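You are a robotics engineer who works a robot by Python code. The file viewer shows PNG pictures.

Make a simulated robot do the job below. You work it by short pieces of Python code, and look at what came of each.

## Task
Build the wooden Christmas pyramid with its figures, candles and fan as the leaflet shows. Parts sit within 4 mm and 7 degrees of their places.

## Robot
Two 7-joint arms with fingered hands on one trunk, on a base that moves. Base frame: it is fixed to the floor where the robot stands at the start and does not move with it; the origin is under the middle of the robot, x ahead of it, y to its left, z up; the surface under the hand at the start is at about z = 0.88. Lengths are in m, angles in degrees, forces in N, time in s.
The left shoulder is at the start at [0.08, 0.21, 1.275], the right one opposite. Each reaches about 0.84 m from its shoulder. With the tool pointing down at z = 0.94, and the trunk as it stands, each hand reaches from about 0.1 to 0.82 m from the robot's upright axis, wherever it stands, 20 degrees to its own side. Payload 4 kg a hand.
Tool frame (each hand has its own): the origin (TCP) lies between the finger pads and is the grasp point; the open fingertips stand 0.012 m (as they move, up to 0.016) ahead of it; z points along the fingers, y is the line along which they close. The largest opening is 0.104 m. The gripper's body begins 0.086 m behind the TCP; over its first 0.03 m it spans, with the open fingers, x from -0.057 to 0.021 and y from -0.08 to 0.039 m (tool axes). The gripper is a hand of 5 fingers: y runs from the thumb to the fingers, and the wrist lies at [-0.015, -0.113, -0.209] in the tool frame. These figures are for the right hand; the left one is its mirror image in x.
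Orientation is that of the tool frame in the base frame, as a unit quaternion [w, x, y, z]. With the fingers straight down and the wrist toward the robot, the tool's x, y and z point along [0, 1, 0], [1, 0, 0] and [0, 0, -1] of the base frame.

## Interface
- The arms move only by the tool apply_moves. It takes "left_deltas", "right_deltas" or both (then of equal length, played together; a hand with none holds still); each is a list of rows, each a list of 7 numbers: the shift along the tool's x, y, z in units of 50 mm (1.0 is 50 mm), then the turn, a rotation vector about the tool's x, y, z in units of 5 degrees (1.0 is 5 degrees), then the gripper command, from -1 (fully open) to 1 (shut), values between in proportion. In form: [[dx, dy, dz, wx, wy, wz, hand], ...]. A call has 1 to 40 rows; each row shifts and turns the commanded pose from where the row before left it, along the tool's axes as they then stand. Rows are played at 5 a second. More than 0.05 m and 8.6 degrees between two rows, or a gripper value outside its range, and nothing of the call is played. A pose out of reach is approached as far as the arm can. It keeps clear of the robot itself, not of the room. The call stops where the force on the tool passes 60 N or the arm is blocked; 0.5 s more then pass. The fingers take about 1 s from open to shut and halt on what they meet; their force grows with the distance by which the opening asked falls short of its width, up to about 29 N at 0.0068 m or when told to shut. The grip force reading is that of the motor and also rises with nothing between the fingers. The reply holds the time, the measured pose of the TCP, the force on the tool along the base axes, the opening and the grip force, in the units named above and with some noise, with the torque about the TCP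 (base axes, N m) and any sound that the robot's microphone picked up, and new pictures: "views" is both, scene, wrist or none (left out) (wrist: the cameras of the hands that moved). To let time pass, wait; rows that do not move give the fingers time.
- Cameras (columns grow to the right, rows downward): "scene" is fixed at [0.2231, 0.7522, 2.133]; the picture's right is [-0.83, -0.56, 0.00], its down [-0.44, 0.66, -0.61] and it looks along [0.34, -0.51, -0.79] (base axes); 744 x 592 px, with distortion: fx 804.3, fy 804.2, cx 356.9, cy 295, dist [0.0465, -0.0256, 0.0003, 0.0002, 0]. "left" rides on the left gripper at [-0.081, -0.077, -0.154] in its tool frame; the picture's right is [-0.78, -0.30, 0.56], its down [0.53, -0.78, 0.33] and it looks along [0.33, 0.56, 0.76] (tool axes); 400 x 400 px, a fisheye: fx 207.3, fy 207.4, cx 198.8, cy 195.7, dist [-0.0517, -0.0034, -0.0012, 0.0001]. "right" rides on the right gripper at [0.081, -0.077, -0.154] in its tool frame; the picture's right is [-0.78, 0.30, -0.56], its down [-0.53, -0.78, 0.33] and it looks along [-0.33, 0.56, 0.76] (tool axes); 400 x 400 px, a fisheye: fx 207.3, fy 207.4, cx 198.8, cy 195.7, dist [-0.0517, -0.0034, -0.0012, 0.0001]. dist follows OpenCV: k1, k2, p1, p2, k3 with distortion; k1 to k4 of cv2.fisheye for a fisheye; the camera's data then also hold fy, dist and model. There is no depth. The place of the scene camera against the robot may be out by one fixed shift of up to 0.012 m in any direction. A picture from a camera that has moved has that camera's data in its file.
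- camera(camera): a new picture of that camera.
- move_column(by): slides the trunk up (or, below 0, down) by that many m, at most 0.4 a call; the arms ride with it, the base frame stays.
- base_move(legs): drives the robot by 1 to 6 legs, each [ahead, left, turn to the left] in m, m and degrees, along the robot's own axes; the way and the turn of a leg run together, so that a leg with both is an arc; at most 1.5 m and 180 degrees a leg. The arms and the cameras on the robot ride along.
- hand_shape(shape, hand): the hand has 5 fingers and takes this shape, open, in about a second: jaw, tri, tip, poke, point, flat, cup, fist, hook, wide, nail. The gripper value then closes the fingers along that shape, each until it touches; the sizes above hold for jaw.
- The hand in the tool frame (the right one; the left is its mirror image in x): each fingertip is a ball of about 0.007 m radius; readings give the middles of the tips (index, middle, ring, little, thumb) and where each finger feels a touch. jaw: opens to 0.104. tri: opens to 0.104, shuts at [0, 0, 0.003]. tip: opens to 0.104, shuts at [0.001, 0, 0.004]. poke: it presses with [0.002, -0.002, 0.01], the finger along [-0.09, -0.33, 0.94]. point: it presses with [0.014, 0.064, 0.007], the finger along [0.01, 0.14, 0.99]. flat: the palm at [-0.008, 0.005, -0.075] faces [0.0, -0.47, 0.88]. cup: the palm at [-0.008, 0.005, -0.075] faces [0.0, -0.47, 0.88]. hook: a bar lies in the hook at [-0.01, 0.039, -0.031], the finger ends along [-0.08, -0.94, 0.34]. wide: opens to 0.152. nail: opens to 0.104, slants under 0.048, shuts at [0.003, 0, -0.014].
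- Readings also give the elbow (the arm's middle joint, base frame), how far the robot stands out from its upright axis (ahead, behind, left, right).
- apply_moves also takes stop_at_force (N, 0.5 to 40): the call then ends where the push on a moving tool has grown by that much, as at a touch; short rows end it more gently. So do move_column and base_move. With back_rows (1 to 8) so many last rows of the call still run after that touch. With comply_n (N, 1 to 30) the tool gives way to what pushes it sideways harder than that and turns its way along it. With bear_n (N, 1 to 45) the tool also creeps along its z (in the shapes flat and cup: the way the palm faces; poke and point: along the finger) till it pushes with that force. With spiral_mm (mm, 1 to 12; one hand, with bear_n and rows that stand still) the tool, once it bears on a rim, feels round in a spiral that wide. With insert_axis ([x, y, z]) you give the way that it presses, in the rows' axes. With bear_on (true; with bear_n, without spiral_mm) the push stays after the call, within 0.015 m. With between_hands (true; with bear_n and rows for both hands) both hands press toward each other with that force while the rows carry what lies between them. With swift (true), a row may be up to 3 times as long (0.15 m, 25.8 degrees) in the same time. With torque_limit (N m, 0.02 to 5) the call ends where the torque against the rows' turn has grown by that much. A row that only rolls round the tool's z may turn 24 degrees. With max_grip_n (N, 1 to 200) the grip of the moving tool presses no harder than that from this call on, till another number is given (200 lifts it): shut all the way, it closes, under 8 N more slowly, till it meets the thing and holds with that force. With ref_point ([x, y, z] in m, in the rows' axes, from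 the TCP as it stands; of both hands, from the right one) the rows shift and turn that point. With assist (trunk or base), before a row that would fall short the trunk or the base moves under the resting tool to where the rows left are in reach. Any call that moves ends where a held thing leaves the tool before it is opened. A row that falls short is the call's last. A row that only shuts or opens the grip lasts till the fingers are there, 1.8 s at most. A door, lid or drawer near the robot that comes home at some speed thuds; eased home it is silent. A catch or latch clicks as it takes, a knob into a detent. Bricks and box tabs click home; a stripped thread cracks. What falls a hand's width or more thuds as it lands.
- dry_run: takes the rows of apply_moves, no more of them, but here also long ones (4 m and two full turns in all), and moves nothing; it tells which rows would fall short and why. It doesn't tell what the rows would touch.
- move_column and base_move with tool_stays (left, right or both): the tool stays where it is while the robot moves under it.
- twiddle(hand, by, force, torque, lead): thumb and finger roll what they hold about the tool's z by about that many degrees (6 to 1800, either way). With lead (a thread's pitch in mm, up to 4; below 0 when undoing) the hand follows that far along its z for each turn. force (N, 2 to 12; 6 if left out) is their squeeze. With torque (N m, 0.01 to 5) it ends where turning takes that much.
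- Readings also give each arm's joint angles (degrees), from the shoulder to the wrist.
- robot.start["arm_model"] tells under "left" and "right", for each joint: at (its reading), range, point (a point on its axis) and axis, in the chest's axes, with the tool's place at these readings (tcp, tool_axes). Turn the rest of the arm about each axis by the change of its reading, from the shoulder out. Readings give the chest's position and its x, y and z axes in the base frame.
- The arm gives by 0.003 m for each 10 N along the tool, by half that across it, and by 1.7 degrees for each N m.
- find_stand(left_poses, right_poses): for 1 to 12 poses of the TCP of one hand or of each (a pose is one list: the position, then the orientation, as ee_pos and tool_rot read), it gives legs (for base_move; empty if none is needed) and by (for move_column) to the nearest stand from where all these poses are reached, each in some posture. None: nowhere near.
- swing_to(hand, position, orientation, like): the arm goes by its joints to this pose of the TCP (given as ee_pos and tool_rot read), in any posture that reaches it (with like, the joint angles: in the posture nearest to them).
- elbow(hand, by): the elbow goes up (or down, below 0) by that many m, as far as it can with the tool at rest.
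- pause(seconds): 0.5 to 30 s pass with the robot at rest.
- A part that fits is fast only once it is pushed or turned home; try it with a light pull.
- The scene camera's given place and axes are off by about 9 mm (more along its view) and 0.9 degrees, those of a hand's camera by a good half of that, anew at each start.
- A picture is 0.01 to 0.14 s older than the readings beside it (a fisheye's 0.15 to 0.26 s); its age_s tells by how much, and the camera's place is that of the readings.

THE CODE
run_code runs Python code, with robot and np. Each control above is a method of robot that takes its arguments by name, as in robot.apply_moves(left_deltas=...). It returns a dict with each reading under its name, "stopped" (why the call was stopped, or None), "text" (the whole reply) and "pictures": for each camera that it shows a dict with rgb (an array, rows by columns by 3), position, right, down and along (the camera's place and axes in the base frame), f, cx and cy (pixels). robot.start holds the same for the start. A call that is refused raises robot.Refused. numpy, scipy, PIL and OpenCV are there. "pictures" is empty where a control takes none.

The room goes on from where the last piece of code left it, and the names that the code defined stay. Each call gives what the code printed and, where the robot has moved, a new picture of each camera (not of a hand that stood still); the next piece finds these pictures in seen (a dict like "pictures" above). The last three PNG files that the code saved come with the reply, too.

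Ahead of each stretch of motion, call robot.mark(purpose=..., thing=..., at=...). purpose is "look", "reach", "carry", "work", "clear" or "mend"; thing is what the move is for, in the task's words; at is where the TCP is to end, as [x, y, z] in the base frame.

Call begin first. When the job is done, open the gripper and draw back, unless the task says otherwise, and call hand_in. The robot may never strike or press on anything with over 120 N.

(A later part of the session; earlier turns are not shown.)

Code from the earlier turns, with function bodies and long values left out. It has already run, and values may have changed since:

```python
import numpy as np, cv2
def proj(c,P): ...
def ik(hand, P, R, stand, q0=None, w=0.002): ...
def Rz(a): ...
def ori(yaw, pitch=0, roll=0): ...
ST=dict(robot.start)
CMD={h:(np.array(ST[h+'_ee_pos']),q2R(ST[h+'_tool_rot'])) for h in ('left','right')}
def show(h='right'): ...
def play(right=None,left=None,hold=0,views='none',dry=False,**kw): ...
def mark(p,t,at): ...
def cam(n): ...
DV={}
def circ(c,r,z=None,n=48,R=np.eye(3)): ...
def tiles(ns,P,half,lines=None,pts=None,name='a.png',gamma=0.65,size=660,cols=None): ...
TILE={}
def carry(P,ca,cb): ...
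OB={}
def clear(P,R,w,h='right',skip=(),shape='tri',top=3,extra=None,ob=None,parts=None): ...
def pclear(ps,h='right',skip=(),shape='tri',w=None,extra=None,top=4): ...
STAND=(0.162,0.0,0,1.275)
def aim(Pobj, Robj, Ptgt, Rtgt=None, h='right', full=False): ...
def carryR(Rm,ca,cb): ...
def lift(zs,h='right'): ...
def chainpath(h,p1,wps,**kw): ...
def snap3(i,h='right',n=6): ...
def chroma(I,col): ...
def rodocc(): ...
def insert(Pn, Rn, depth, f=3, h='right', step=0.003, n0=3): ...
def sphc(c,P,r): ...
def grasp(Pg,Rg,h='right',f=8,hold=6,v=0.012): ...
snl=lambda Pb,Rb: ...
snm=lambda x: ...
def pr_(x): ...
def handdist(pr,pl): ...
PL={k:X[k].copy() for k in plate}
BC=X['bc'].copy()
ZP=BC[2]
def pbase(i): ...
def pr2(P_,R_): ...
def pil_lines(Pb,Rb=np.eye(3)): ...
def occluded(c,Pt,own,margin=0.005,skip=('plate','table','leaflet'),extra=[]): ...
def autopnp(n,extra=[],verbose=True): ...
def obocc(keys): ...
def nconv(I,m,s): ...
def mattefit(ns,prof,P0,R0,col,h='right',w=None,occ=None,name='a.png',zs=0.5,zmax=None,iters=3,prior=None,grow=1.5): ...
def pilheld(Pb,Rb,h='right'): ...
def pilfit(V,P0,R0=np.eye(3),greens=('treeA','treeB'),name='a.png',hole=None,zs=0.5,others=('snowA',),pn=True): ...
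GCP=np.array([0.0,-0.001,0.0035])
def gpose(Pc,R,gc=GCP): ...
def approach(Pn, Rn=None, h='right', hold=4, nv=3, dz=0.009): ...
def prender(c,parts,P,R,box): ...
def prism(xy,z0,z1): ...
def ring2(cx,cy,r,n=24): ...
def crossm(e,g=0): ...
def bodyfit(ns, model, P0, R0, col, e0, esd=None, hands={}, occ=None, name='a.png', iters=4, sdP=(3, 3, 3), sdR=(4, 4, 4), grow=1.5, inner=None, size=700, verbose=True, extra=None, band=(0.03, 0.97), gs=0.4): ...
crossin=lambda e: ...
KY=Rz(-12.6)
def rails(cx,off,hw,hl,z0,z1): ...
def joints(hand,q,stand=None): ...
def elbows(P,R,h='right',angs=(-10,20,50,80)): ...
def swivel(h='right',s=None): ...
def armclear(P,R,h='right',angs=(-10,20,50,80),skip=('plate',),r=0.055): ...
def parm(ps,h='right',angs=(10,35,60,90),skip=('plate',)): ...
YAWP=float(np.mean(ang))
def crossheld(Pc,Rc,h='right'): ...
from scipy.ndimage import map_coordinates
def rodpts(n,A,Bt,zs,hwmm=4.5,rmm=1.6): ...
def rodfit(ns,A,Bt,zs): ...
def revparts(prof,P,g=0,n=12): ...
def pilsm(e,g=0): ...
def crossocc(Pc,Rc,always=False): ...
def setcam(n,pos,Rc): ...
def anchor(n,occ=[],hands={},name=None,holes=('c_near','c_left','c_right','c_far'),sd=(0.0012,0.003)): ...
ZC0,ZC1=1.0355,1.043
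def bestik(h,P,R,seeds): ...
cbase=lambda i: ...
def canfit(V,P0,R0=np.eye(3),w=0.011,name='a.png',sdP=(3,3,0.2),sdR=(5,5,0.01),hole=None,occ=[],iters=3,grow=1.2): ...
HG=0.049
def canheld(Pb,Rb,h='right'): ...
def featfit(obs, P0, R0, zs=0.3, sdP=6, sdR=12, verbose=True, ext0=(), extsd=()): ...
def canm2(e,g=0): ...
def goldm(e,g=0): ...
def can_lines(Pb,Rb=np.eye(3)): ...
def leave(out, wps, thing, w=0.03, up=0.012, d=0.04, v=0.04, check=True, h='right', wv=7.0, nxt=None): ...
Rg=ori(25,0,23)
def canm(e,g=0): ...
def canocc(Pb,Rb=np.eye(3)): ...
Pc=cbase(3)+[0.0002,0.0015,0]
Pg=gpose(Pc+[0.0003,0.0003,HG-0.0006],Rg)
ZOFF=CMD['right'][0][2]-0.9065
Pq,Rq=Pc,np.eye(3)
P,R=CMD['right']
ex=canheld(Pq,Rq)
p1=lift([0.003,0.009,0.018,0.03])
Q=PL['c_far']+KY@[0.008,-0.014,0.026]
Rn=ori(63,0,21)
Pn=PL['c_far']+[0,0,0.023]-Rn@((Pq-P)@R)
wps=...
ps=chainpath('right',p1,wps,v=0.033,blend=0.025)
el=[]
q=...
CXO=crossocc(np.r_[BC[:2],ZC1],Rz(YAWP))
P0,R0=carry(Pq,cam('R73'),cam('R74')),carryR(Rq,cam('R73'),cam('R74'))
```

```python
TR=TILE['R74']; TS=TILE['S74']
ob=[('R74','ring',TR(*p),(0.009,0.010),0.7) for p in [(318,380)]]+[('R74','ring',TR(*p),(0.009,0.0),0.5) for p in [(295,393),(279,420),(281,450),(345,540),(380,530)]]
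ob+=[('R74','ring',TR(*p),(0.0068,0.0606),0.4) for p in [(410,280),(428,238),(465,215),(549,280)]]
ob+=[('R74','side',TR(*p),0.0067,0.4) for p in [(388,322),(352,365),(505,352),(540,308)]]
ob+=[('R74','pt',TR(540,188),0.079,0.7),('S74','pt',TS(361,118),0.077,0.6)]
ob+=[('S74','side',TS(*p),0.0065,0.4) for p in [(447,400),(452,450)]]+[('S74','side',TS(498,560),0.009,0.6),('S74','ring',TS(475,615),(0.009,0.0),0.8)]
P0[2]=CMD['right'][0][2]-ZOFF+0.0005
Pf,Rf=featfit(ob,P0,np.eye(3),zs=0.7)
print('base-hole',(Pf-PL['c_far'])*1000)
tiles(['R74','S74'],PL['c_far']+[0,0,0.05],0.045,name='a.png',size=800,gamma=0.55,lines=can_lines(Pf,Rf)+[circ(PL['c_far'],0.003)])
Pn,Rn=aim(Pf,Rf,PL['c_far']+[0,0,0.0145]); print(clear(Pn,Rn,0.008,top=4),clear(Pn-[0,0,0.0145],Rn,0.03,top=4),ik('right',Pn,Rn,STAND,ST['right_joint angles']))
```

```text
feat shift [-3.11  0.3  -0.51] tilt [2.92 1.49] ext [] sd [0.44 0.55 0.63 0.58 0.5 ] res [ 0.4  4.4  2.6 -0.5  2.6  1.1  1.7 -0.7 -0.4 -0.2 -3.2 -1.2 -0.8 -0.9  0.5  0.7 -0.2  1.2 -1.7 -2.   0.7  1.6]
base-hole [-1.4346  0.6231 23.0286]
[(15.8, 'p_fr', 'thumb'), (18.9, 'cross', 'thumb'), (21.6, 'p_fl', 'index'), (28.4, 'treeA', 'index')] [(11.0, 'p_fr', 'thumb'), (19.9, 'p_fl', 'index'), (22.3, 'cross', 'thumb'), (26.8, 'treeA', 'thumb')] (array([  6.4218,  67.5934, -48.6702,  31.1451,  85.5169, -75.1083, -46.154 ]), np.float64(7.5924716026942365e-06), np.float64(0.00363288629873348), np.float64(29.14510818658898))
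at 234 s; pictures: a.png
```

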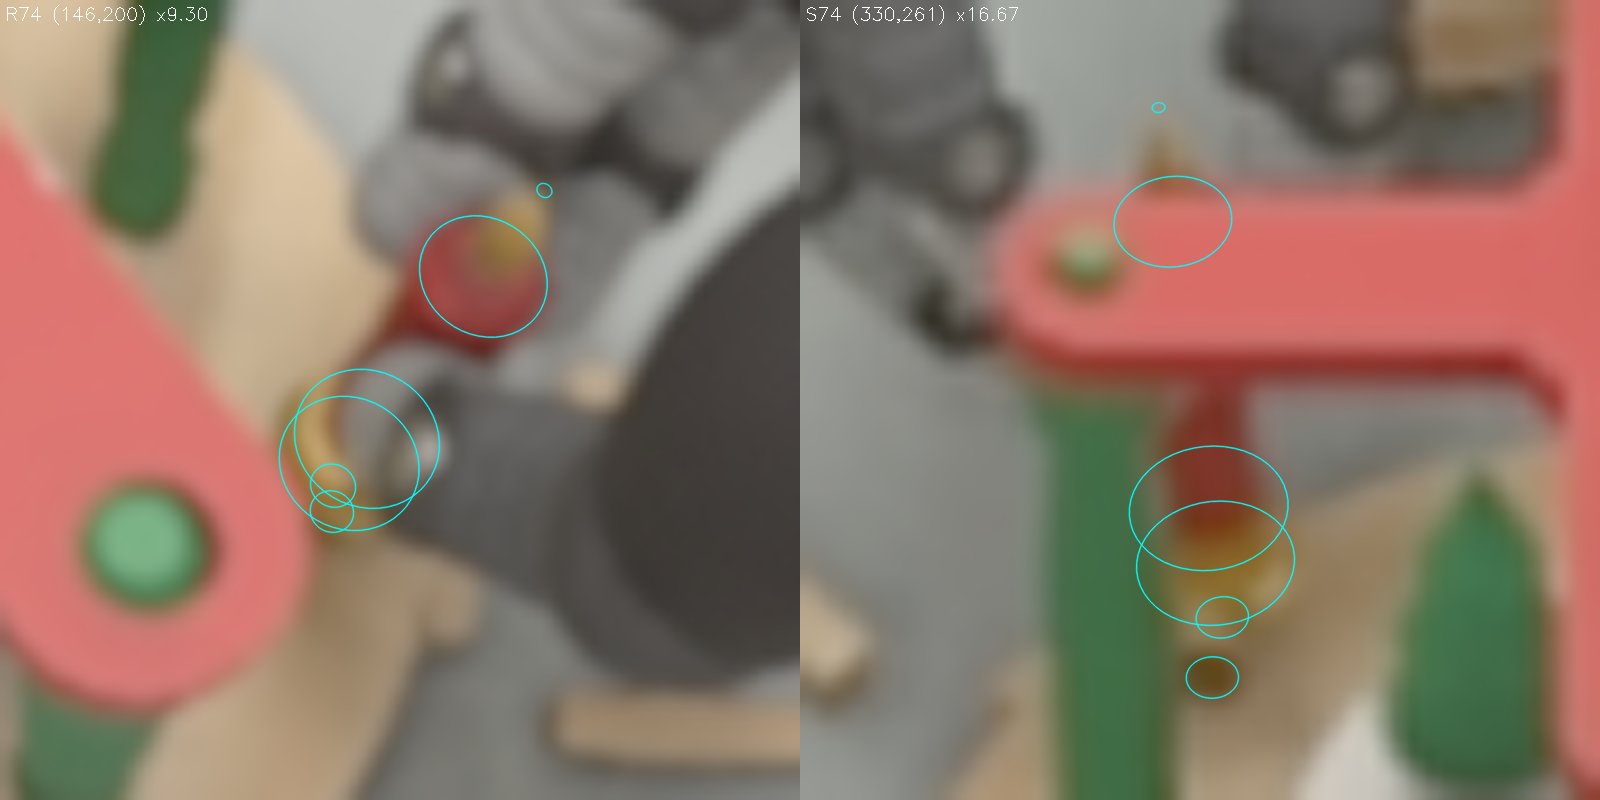

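```python
Pk,Rk,_=bodyfit(['R74','R72','R73'],canm,PL['c_right'],np.eye(3),'red',[0],occ=[canocc(PL['c_right'])],sdP=(0.3,0.3,0.1),sdR=(3,3,0.01),name=None)
tiles(['R74','R73','R72'],PL['c_right']+[0,0,0.01],0.025,name='b.png',size=600,gamma=0.6,lines=[circ(PL['c_right']+[0,0,0.001],0.0105),circ(Pk+Rk[:,2]*0.010,0.009)])
ob2=[('R74','ring',TR(*p),lambda e:(e[0],0.001),0.5) for p in [(318,380),(295,393),(279,420),(281,450),(345,540),(380,530)]]+ob[6:-2]+[('S74','ring',TS(*p),lambda e:(e[0],0.001),0.7) for p in [(498,560),(475,615)]]
Pf2,Rf2=featfit(ob2,P0,np.eye(3),zs=0.7,ext0=(0.0105,),extsd=(1,))
print('base-hole',(Pf2-PL['c_far'])*1000)
```

```text
fit P [ 0.6862 -0.0657  0.9062] shift [ 1.3  -0.07  0.05] tilt [-0.2  -0.97] yaw -0.0 e [0.] g [ 0.54 -0.02 -0.02] sd [0.25 0.29 0.1  0.35 0.34 0.01] cost 28.4
feat shift [-1.92  0.93 -0.23] tilt [1.69 0.81] ext [10.93] sd [0.45 0.35 0.34 0.49 0.57 0.41] res [ 0.1  0.5  0.1 -1.9  1.3 -1.4  1.6 -0.8 -0.6 -0.3 -2.8 -0.4 -0.9 -0.9  0.2  1.1  0.7  0.9 -0.2  0.1 -0.1  1.5]
base-hole [-0.2433  1.2598 23.307 ]
at 234 s; pictures: b.png
```

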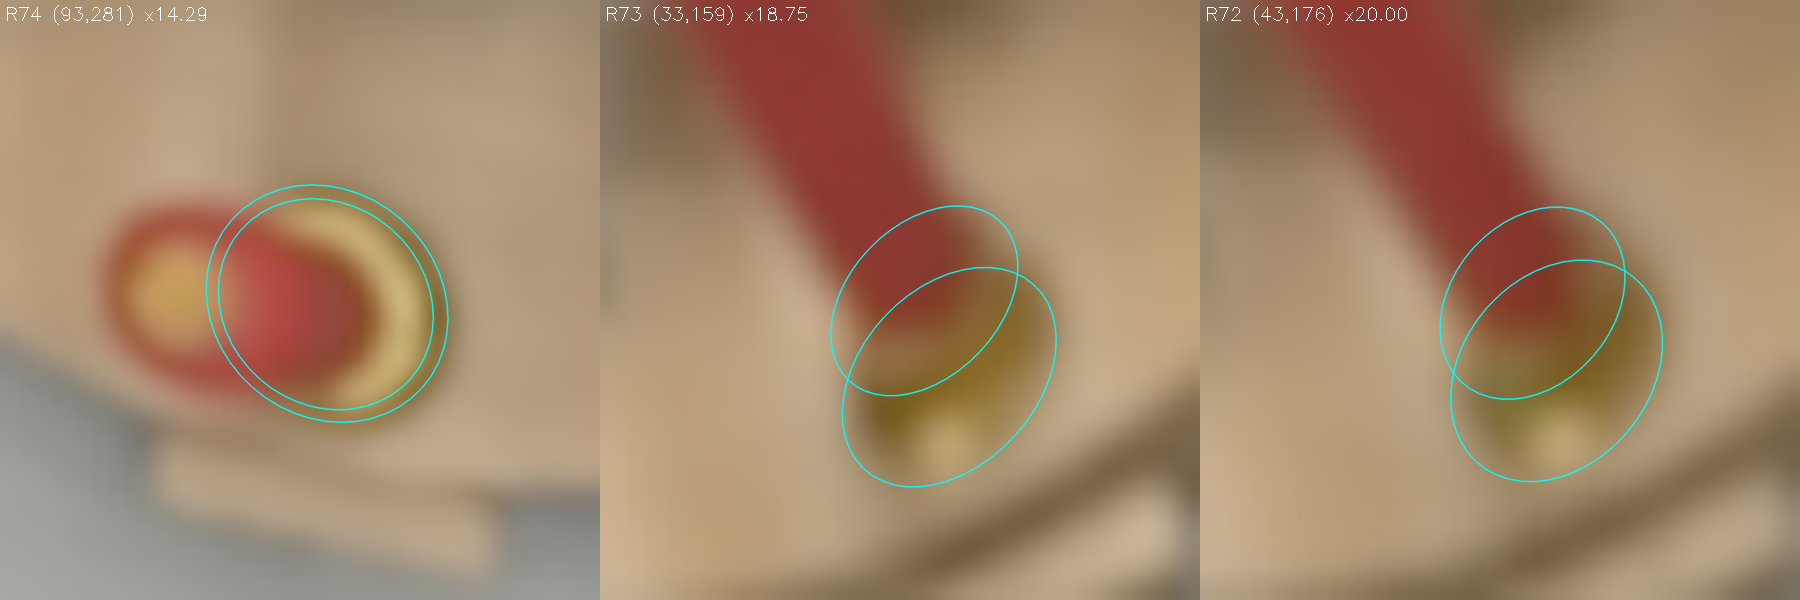

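```python
BOWL=(0.0108,0.005)
ob2=[('R74','ring',TR(*p),BOWL,0.5) for p in [(318,380),(295,393),(279,420),(281,450),(345,540),(380,530)]]+ob[6:-2]+[('S74','ring',TS(*p),BOWL,0.7) for p in [(498,560)]]
Pf,Rf=featfit(ob2,P0,np.eye(3),zs=0.7)
print('base-hole',(Pf-PL['c_far'])*1000)
def can_lines(Pb,Rb=np.eye(3)): return [circ(Pb+Rb[:,2]*z,r_,R=Rb) for r_,z in (BOWL,(0.0065,0.0606),(0.0007,0.078),(0.003,-0.010))]
Pn,Rn=aim(Pf,Rf,PL['c_far']+[0,0,0.0143]); print(clear(Pn,Rn,0.008,top=2))
approach(Pn,Rn,dz=0.005)
V=snap3(75,n=10)
autopnp('S75'); anchor('R75',[CXO],{'right':0.011},holes=('c_near','c_left'))
P1,R1=carry(Pf,cam('R74'),cam('R75')),carryR(Rf,cam('R74'),cam('R75')); print((P1-PL['c_far'])*1000,np.degrees(R1[:2,2]))
tiles(['R75','S75'],PL['c_far']+[0,0,0.04],0.045,name='b.png',size=800,gamma=0.55,lines=can_lines(P1,R1)+[circ(PL['c_far'],0.003)])
tiles(['R75','S75'],PL['c_far']+[0,0,0.04],0.045,name='a.png',size=800,gamma=0.55)
```

```text
feat shift [-2.15  0.33 -0.44] tilt [1.98 1.46] ext [] sd [0.37 0.38 0.62 0.48 0.47] res [-0.5  0.6  0.8 -0.5  2.8 -0.5  1.6 -0.7 -0.5 -0.2 -2.7 -0.2 -1.  -0.8  0.2  0.9  0.3  1.3 -0.8 -0.7  0.9]
base-hole [-0.4762  0.6543 23.1021]
[(16.0, 'p_fr', 'thumb'), (19.7, 'cross', 'thumb')]
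t 236.3 right P [ 0.7733 -0.0106  0.9731] err mm [-1.1 -1.  -0.8] rot err [-0.21  0.06  0.02] F [-0.7, 0.5, -0.5] T [-0.01, 0.0, 0.0] w 0.0078 gf 6.5 stopped None
fine right [ 0.7731 -0.0108  0.9732] vs cmd mm [-1.4 -1.2 -0.7] deg [-0.24  0.09  0.04]
S75 dv [-0.   0.1 -0.  -0.1 -0.  -0. ] {'c_left': 0.06, 'c_near': 0.04}
R75 anchor: scene shift at pillar tops [-0.04  0.87 -0.31] dv [ 0.2  1.  -0.6  2.7 -0.   1.1] ['c_near']
[-1.8869 -1.9583 12.6081] [0.2093 0.1308]
at 236 s; pictures: scene, right, b.png, a.png
```

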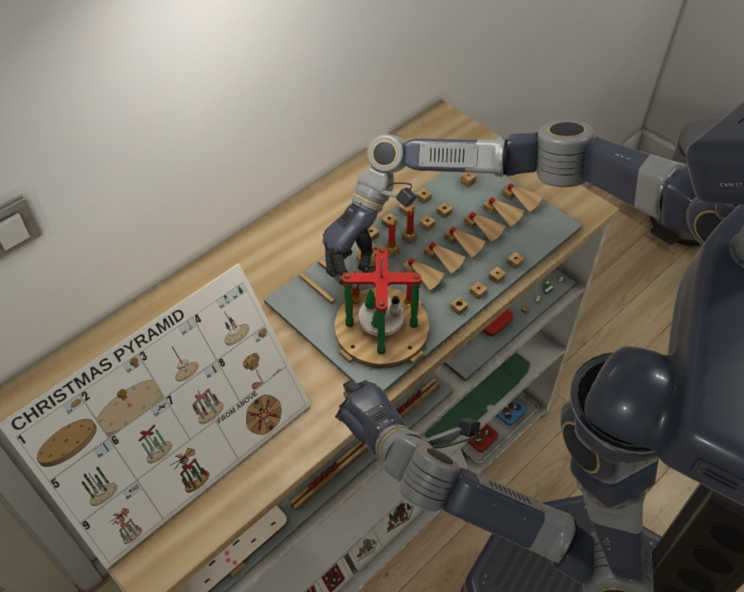

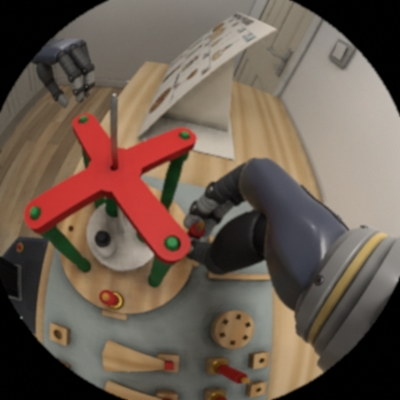

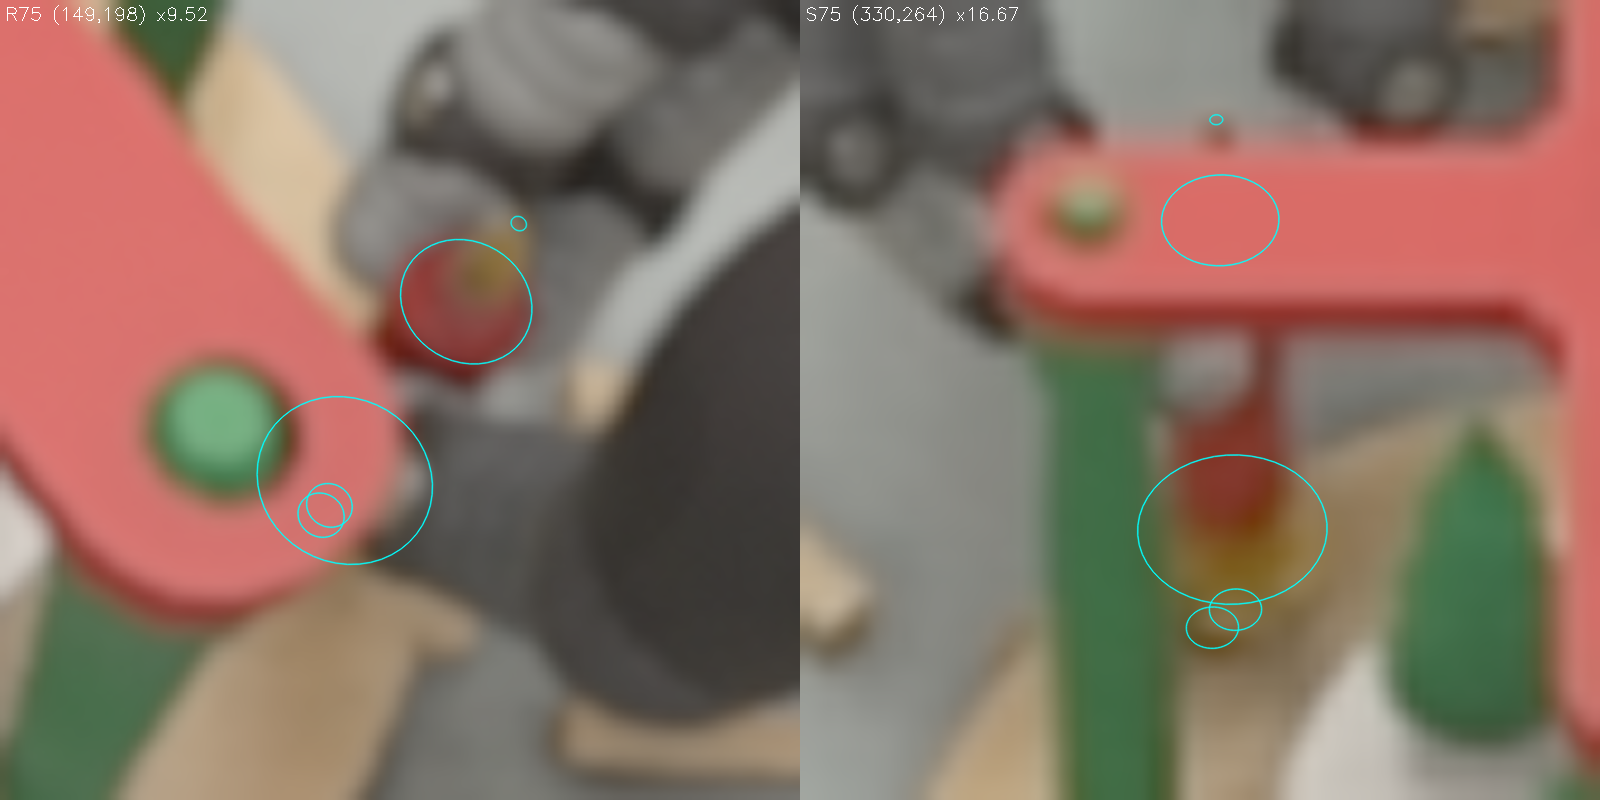

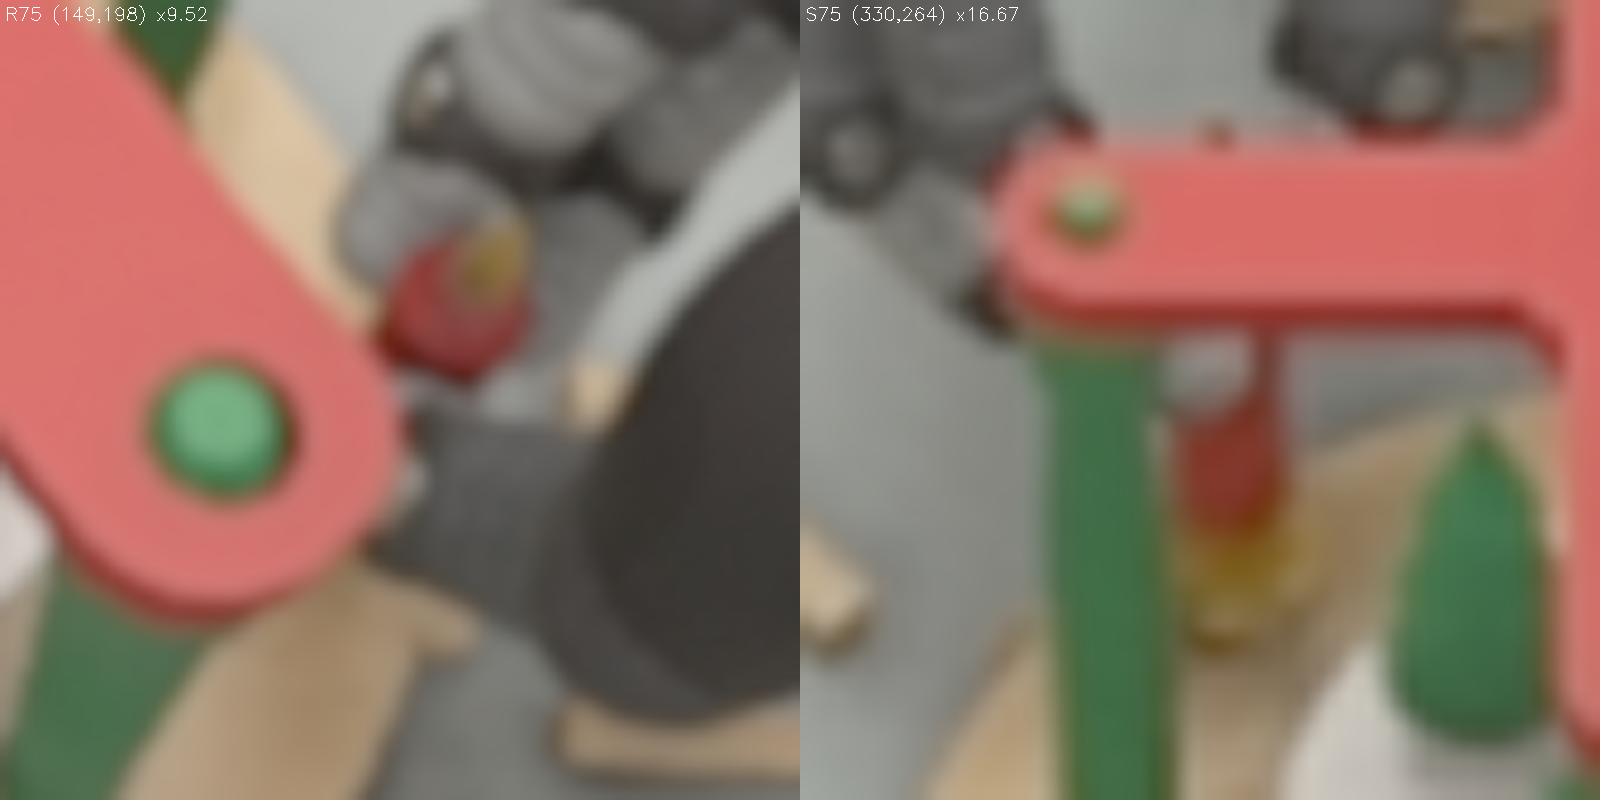

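```python
P,R=CMD['right']; Pn=P+[0.0018,0.0018,0]
play(right=[(Pn,R,1),(Pn-[0,0,0.0008],R,1)],hold=3); show('right')
V=snap3(76,n=10)
autopnp('S76'); anchor('R76',[CXO],{'right':0.011},holes=('c_near','c_left'))
P2,R2=carry(P1,cam('R75'),cam('R76')),carryR(R1,cam('R75'),cam('R76')); print((P2-PL['c_far'])*1000,np.degrees(R2[:2,2]))
tiles(['R76','S76'],PL['c_far']+[0,0,0.04],0.045,name='b.png',size=800,gamma=0.55,lines=can_lines(P2,R2)+[circ(PL['c_far'],0.003),circ(P2+R2[:,2]*0.01,0.0065)])
```

```text
t 237.4 right P [ 0.7754 -0.0083  0.9734] err mm [0.5 0.7 1. ] rot err [ 0.16 -0.06  0.08] F [-0.9, 0.0, 0.3] T [0.0, -0.01, 0.02] w 0.0078 gf 6.6 stopped None
fine right [ 0.7755 -0.0087  0.9731] vs cmd mm [0.6 0.4 0.7] deg [ 0.07 -0.03  0.  ]
S76 dv [-0.   0.1 -0.  -0.1 -0.  -0. ] {'c_left': 0.05, 'c_near': 0.04}
R76 anchor: scene shift at pillar tops [0.02 0.68 0.19] dv [ 0.   0.7 -0.2  0.3  0.3  0.6] ['c_near']
[ 0.5041  0.1372 12.0343] [0.1791 0.203 ]
at 237 s; pictures: scene, b.png
```

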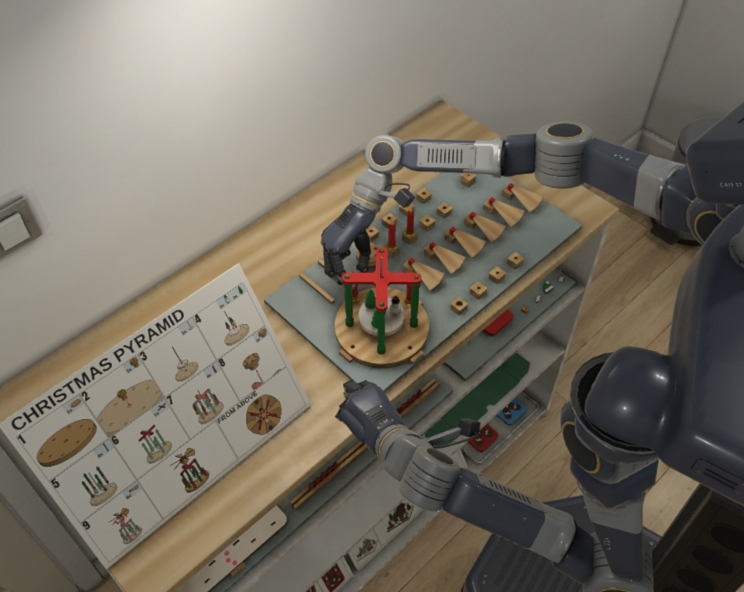

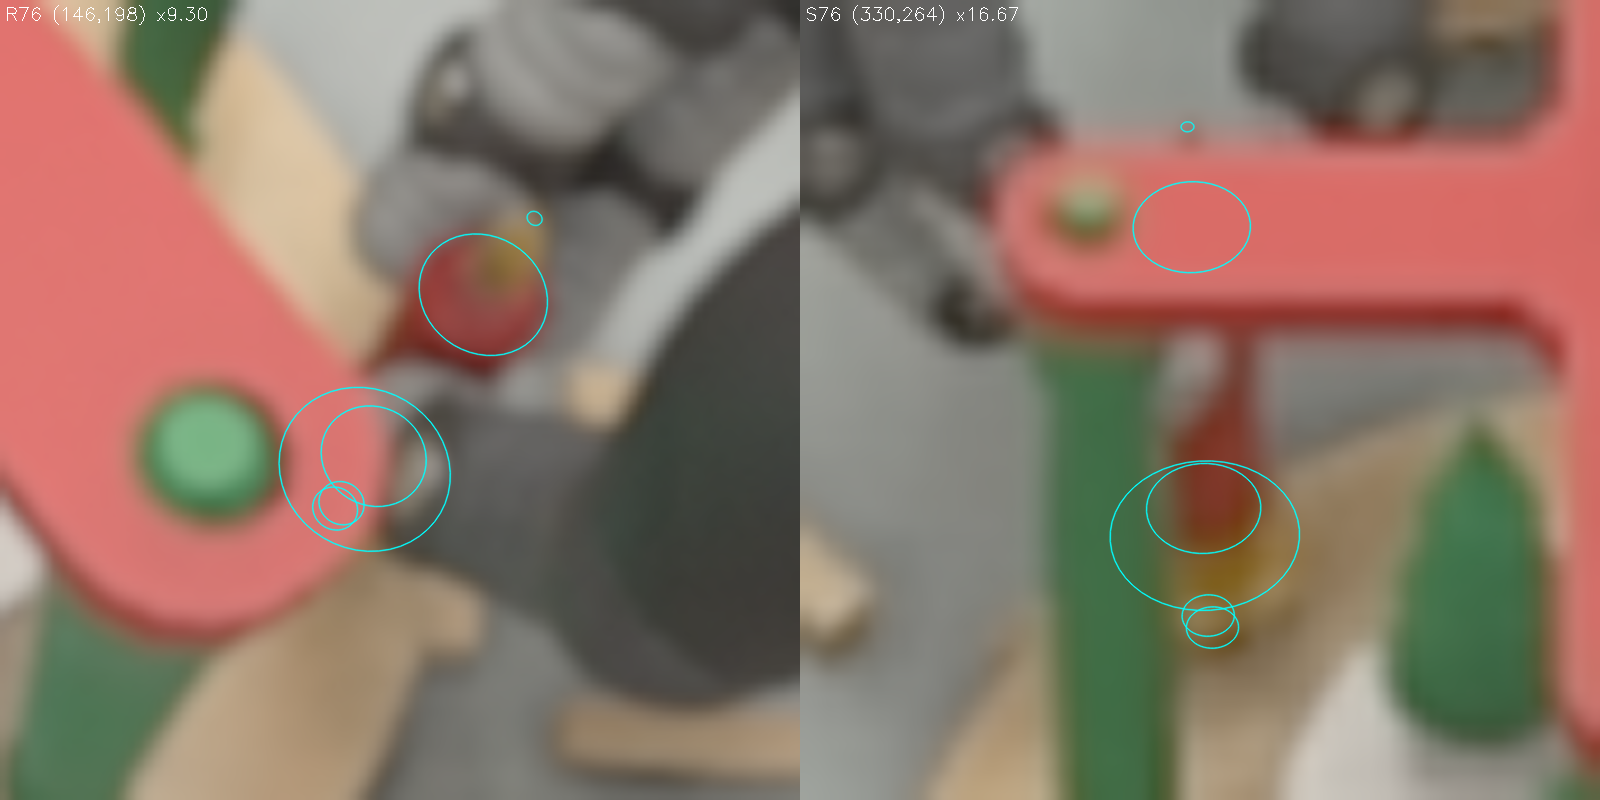

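```python
P,R=CMD['right']; dep=P[2]-ZOFF-ZP; print(dep)
r=insert(P+[-0.0002,0,0.0],R,dep+0.0008,f=2.5,n0=1,step=0.002)
V=snap3(77,n=8)
autopnp('S77'); anchor('R77',[CXO],{'right':0.011},holes=('c_near','c_left'))
P3,R3=carry(P2,cam('R76'),cam('R77')),carryR(R2,cam('R76'),cam('R77')); print((P3-PL['c_far'])*1000,np.degrees(R3[:2,2]),(CMD['right'][0][2]-ZOFF-ZP)*1000)
tiles(['R77','S77'],PL['c_far']+[0,0,0.04],0.045,name='b.png',size=700,gamma=0.55,lines=can_lines(P3,R3)+[circ(PL['c_far'],0.003),circ(P3+R3[:,2]*0.01,0.0065)])
```

```text
0.013557495599478497
t 239.0 right P [ 0.7754 -0.0095  0.9698] err mm [0. 0. 0.] rot err [0. 0. 0.] F [-0.3, 0.1, 1.9] T [-0.01, 0.03, -0.04] w 0.0085 gf 8.7 stopped stopped in row 6 (right hand): the force on the tool changed by as much as was asked; the commanded pose now lies on the row's line, as far along as the tool got
below aim mm 3.3 [[0.0078, 0.0089, 0.0042], [-0.0085, 0.0093, 0.0033], [-0.025, -0.0042, -0.0649], [-0.0373, -0.0048, -0.0699], [-0.0008, -0.0125, 0.0011]] [[0.0061, 0.0052, 0.0027], [-0.005, 0.0065, 0.0062], None, None, [0.001, -0.007, 0.0034]]
fine right [ 0.7753 -0.0094  0.9697] vs cmd mm [-0.1  0.1 -0.1] deg [-0.1   0.01 -0.04]
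S77 dv [-0.   0.1 -0.  -0.1 -0.  -0. ] {'c_left': 0.05, 'c_near': 0.03}
R77 anchor: scene shift at pillar tops [-0.32  0.13 -0.28] dv [ 0.4 -0.1 -0.2 -0.8 -0.   0.7] ['c_near']
[ 0.4952 -0.1515  9.0588] [0.2932 0.2351] 10.130046894864964
at 239 s; pictures: scene, b.png
```

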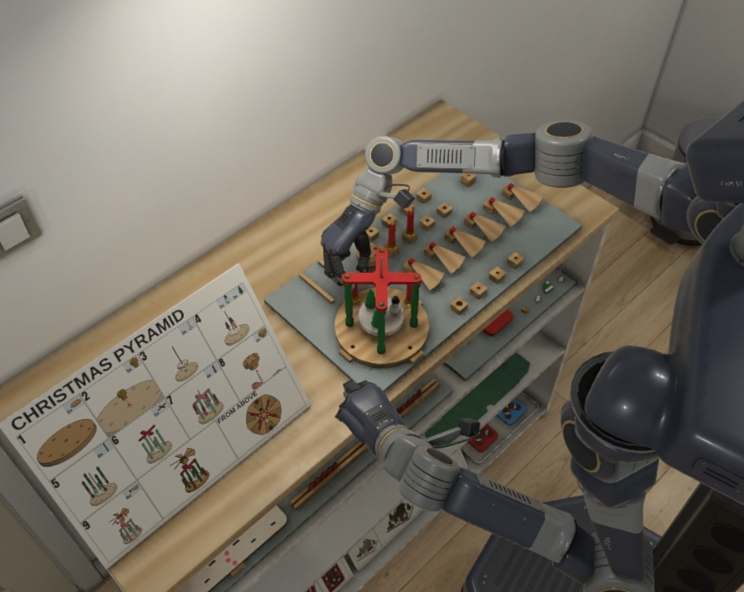

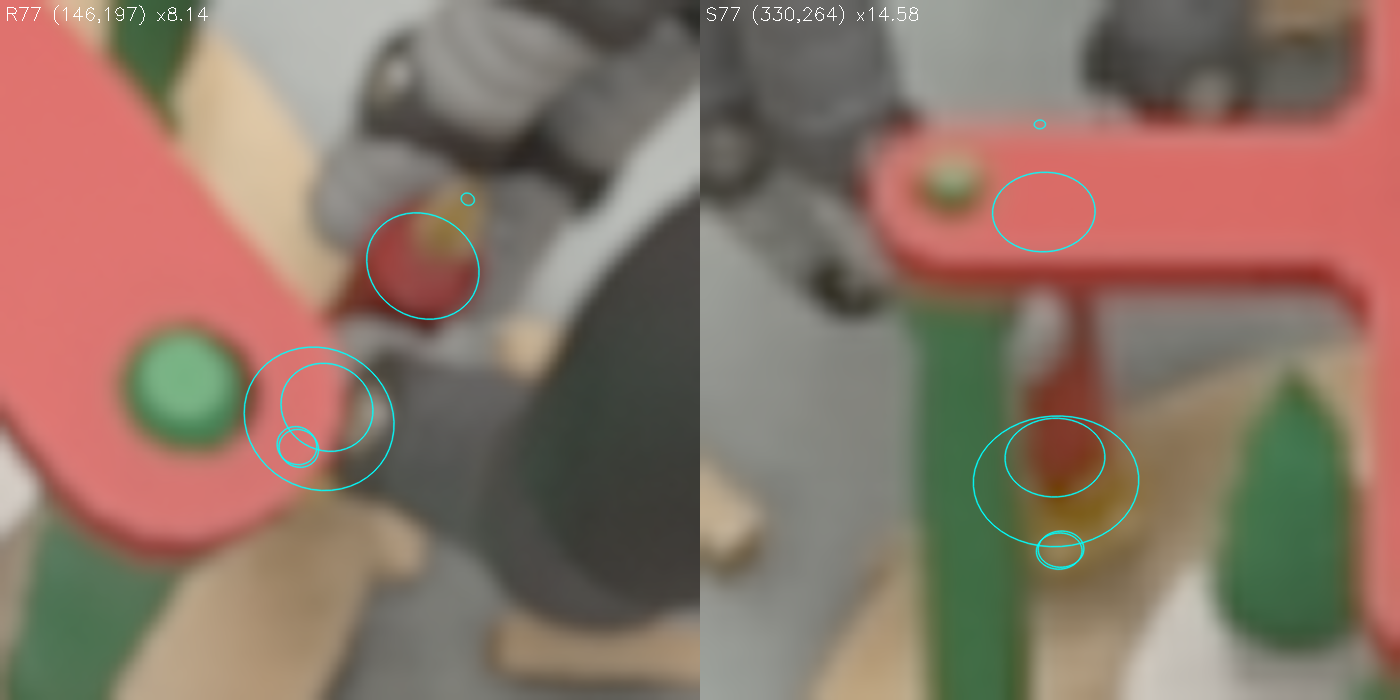

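```python
def redend(n,Pb,Rb=np.eye(3),lat=0.0):
    c=cam(n); v=c['position']-Pb; v[2]=0; v/=np.linalg.norm(v); s=np.cross([0,0,1],v)
    zs=np.arange(0.000,0.024,0.0002); g=c['f32'].astype(float); vals=[]
    for l in (-0.001,0,0.001):
        uv=proj(c,Pb+v*np.sqrt(0.0065**2-(l+lat)**2)+s*(l+lat)+np.outer(zs,Rb[:,2]))
        ch=[map_coordinates(g[...,k],uv.T[::-1],order=3) for k in range(3)]; vals.append(ch[1]/ch[0])
    y=np.mean(vals,0); hi=y[:25].mean(); lo=y[-15:].mean(); k=np.where(y>(hi+lo)/2)[0].max()
    return round(zs[k]*1000,1),round(hi,2),round(lo,2)
for n in ('S72','S73','S74','S75','S76','S77'):
    if n not in DV: autopnp(n,verbose=False)
    print(n,'c_right',redend(n,PL['c_right'],lat=-0.001),'can2',redend(n,np.array([0.7786,-0.2173,0.9065])),'can1',redend(n,cbase(1)+[0,0.0005,0]))
for n,Pb,Rb,zt in (('S74',Pf,Rf,23.1),('S75',P1,R1,13.7),('S76',P2,R2,13.56),('S77',P3,R3,10.13)):
    Q=Pb.copy(); Q[2]=ZP+zt/1000; print(n,((Pb-PL['c_far'])*1000).round(1),redend(n,Q,Rb,lat=0.001))
tiles(['S76','S77'],PL['c_far']+[0,0,0.012],0.022,name='a.png',size=600,gamma=0.6,lines=[circ(PL['c_far'],0.003)])
tiles(['S70','S77'],PL['c_right']+[0,0,0.012],0.022,name='b.png',size=600,gamma=0.6,lines=[circ(PL['c_right'],0.003)])
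```

```text
S72 c_right (np.float64(12.6), np.float64(0.76), np.float64(0.26)) can2 (np.float64(10.6), np.float64(0.77), np.float64(0.22)) can1 (np.float64(10.4), np.float64(0.7), np.float64(0.23))
S73 c_right (np.float64(12.6), np.float64(0.76), np.float64(0.26)) can2 (np.float64(10.6), np.float64(0.77), np.float64(0.22)) can1 (np.float64(10.2), np.float64(0.7), np.float64(0.23))
S74 c_right (np.float64(12.6), np.float64(0.76), np.float64(0.25)) can2 (np.float64(10.2), np.float64(0.74), np.float64(0.2)) can1 (np.float64(10.2), np.float64(0.68), np.float64(0.21))
S75 c_right (np.float64(12.6), np.float64(0.76), np.float64(0.26)) can2 (np.float64(10.2), np.float64(0.74), np.float64(0.2)) can1 (np.float64(10.2), np.float64(0.68), np.float64(0.21))
S76 c_right (np.float64(12.6), np.float64(0.76), np.float64(0.25)) can2 (np.float64(10.2), np.float64(0.74), np.float64(0.2)) can1 (np.float64(10.4), np.float64(0.68), np.float64(0.22))
S77 c_right (np.float64(12.6), np.float64(0.76), np.float64(0.27)) can2 (np.float64(10.2), np.float64(0.74), np.float64(0.2)) can1 (np.float64(10.4), np.float64(0.68), np.float64(0.22))
S74 [-0.5  0.7 23.1] (np.float64(11.0), np.float64(0.66), np.float64(0.22))
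S75 [-1.9 -2.  12.6] (np.float64(10.0), np.float64(0.64), np.float64(0.22))
S76 [ 0.5  0.1 12. ] (np.float64(10.0), np.float64(0.61), np.float64(0.23))
S77 [ 0.5 -0.2  9.1] (np.float64(9.4), np.float64(0.65), np.float64(0.24))
at 239 s; pictures: a.png, b.png
```

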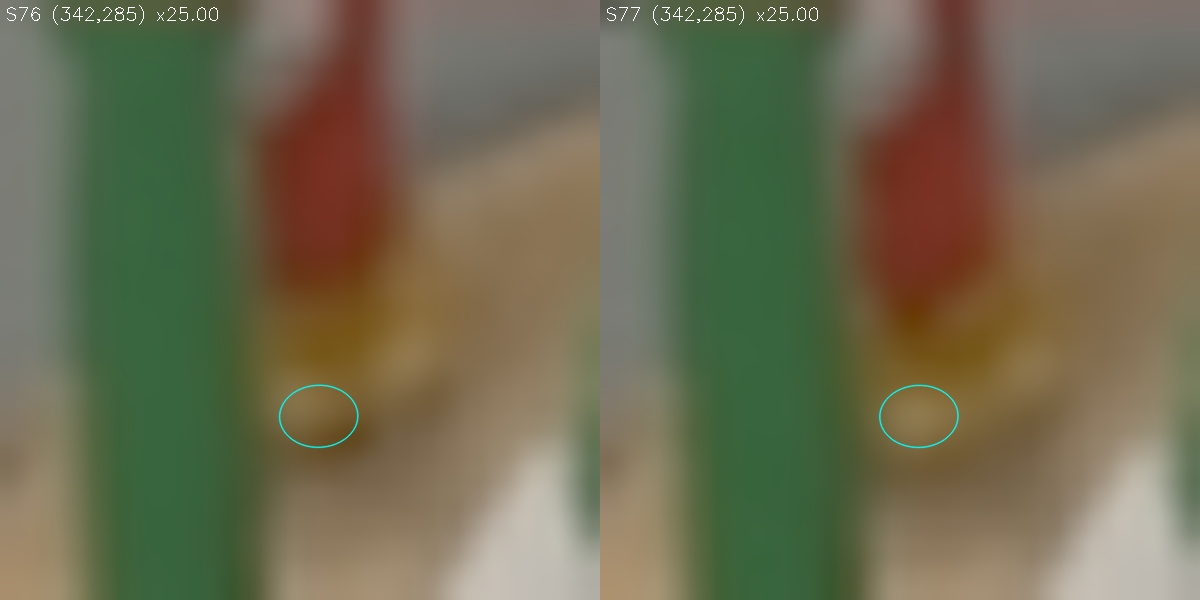

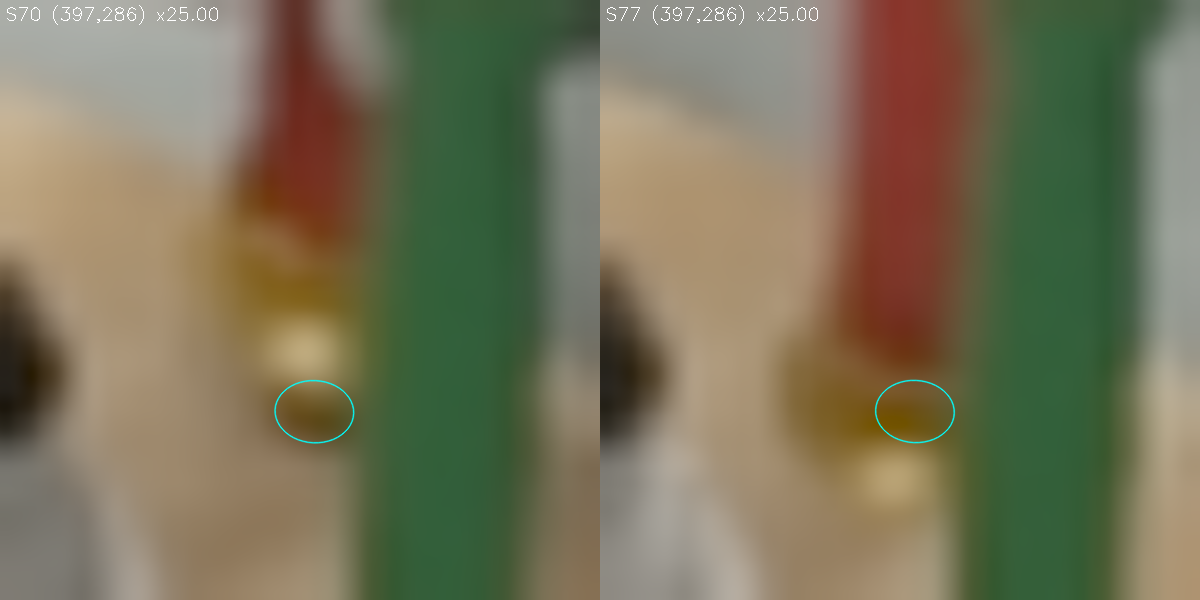

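```python
P,R=CMD['right']; Pn=P+[0.0009,-0.0017,0.0018]
play(right=[(P+[0,0,0.002],R,1),(Pn+[0,0,0.0005],R,1),(Pn,R,1)],hold=3); show('right')
V=snap3(78,n=10)
autopnp('S78'); anchor('R78',[CXO],{'right':0.011},holes=('c_near','c_left'))
P4,R4=carry(P3,cam('R77'),cam('R78')),carryR(R3,cam('R77'),cam('R78')); zt=CMD['right'][0][2]-ZOFF; print((P4-PL['c_far'])*1000,(zt-ZP)*1000)
Q=np.r_[PL['c_far'][:2],zt]; print('red end if centred (want 12.6)',redend('S78',Q,lat=0.001),'| c_right S70',redend('S70',np.r_[PL['c_right'][:2],0.9721-0.05173],lat=-0.001))
tiles(['R78','S78'],PL['c_far']+[0,0,0.04],0.045,name='b.png',size=800,gamma=0.55,lines=can_lines(Q)+[circ(PL['c_far'],0.003),circ(Q+[0,0,0.0126],0.0065)])
```

```text
t 240.4 right P [ 0.7756 -0.0107  0.9737] err mm [-0.6  0.4  2.2] rot err [ 0.07 -0.12  0.03] F [0.7, -0.2, -0.6] T [-0.01, -0.01, -0.02] w 0.008 gf 7.3 stopped None
fine right [ 0.7753 -0.0106  0.9733] vs cmd mm [-0.9  0.5  1.9] deg [ 0.02 -0.1  -0.01]
S78 dv [-0.   0.1 -0.  -0.1 -0.  -0. ] {'c_left': 0.06, 'c_near': 0.04}
R78 anchor: scene shift at pillar tops [-0.81  0.5   0.  ] dv [ 0.8  0.4 -0.  -0.8 -0.   0.7] ['c_near']
[ 1.0807 -1.7024 12.4541] 13.80818704547715
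red end if centred (want 12.6) (np.float64(11.0), np.float64(0.67), np.float64(0.24)) | c_right S70 (np.float64(13.6), np.float64(0.81), np.float64(0.24))
at 240 s; pictures: scene, b.png
```

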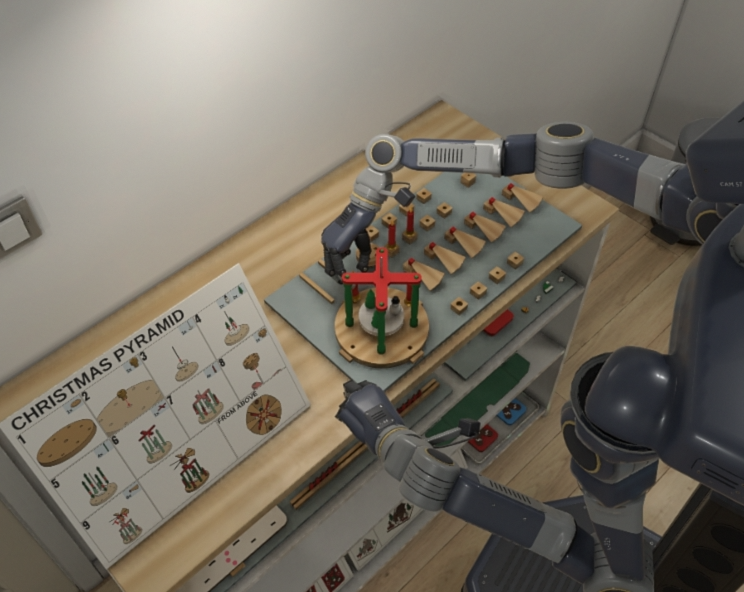

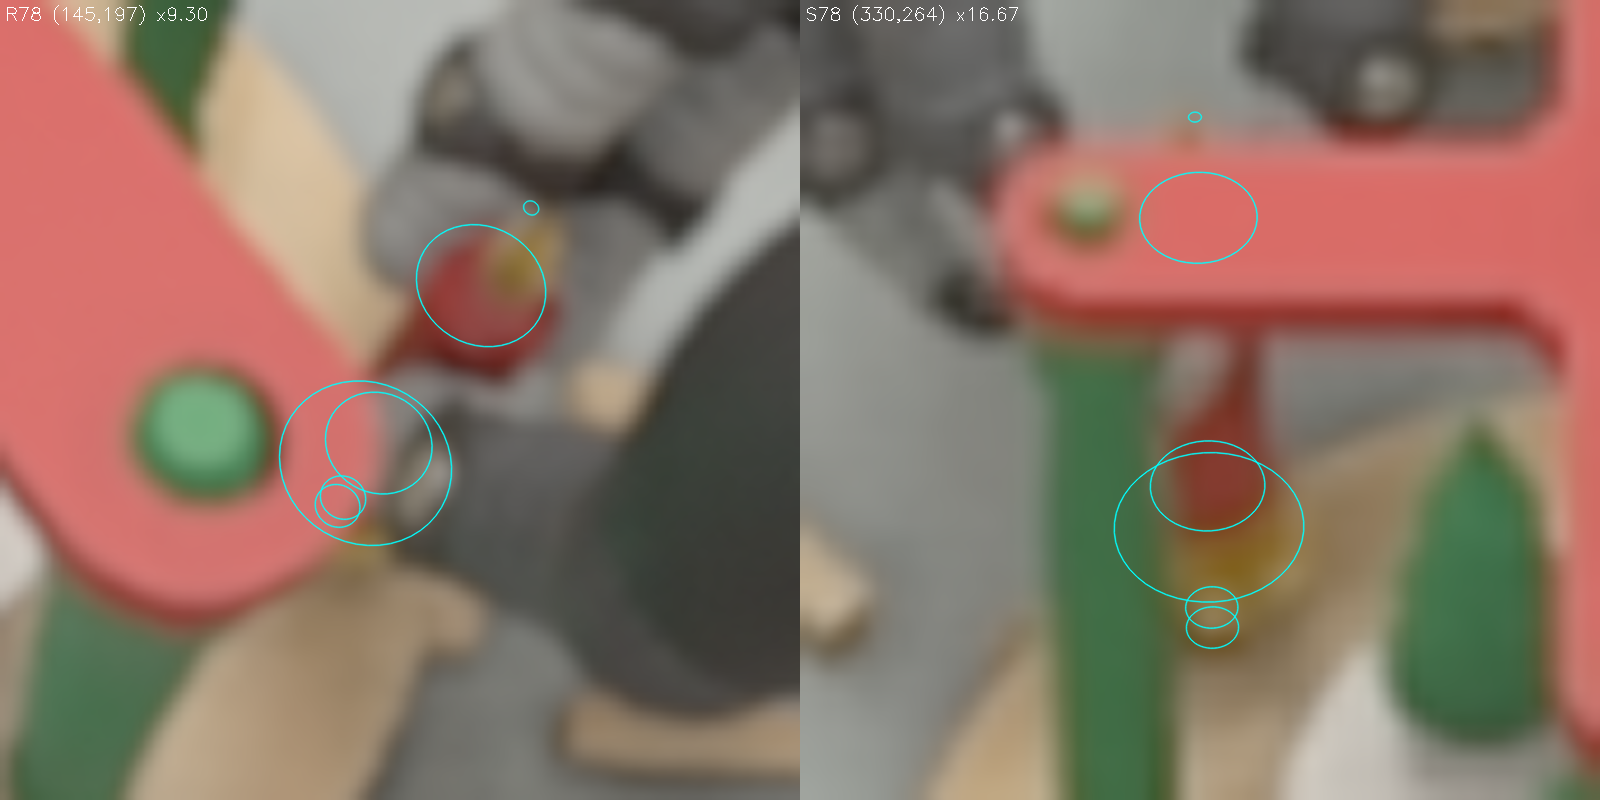

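```python
P,R=CMD['right']; Pn=P+[-0.0010,0.0024,0]
play(right=[(Pn,R,1),(Pn-[0,0,0.0012],R,1)],hold=3); show('right')
V=snap3(79,n=10)
autopnp('S79'); anchor('R79',[CXO],{'right':0.011},holes=('c_near','c_left'))
P5,R5=carry(P4,cam('R78'),cam('R79')),carryR(R4,cam('R78'),cam('R79')); zt=CMD['right'][0][2]-ZOFF; print((P5-PL['c_far'])*1000,(zt-ZP)*1000)
Q=np.r_[PL['c_far'][:2],zt-0.0006]
tiles(['R79','S79'],PL['c_far']+[0,0,0.04],0.045,name='b.png',size=800,gamma=0.55,lines=can_lines(Q)+[circ(PL['c_far'],0.003),circ(Q+[0,0,0.0106],0.0065)])
```

```text
t 241.5 right P [ 0.7742 -0.008   0.9705] err mm [-0.1  0.2 -1.6] rot err [-0.16  0.15 -0.03] F [-0.5, 0.7, -0.7] T [-0.01, -0.02, -0.01] w 0.008 gf 6.7 stopped None
fine right [ 0.7742 -0.0082  0.9706] vs cmd mm [-0.1 -0.  -1.6] deg [-0.13  0.06 -0.03]
S79 dv [-0.   0.1 -0.  -0.1 -0.  -0. ] {'c_left': 0.06, 'c_near': 0.04}
R79 anchor: scene shift at pillar tops [-0.85  0.21 -0.61] dv [ 1.1 -0.  -0.3  0.8 -0.4 -0. ] ['c_near']
[ 0.0591  1.1007 10.2826] 11.023468637930357
at 242 s; pictures: scene, b.png
```

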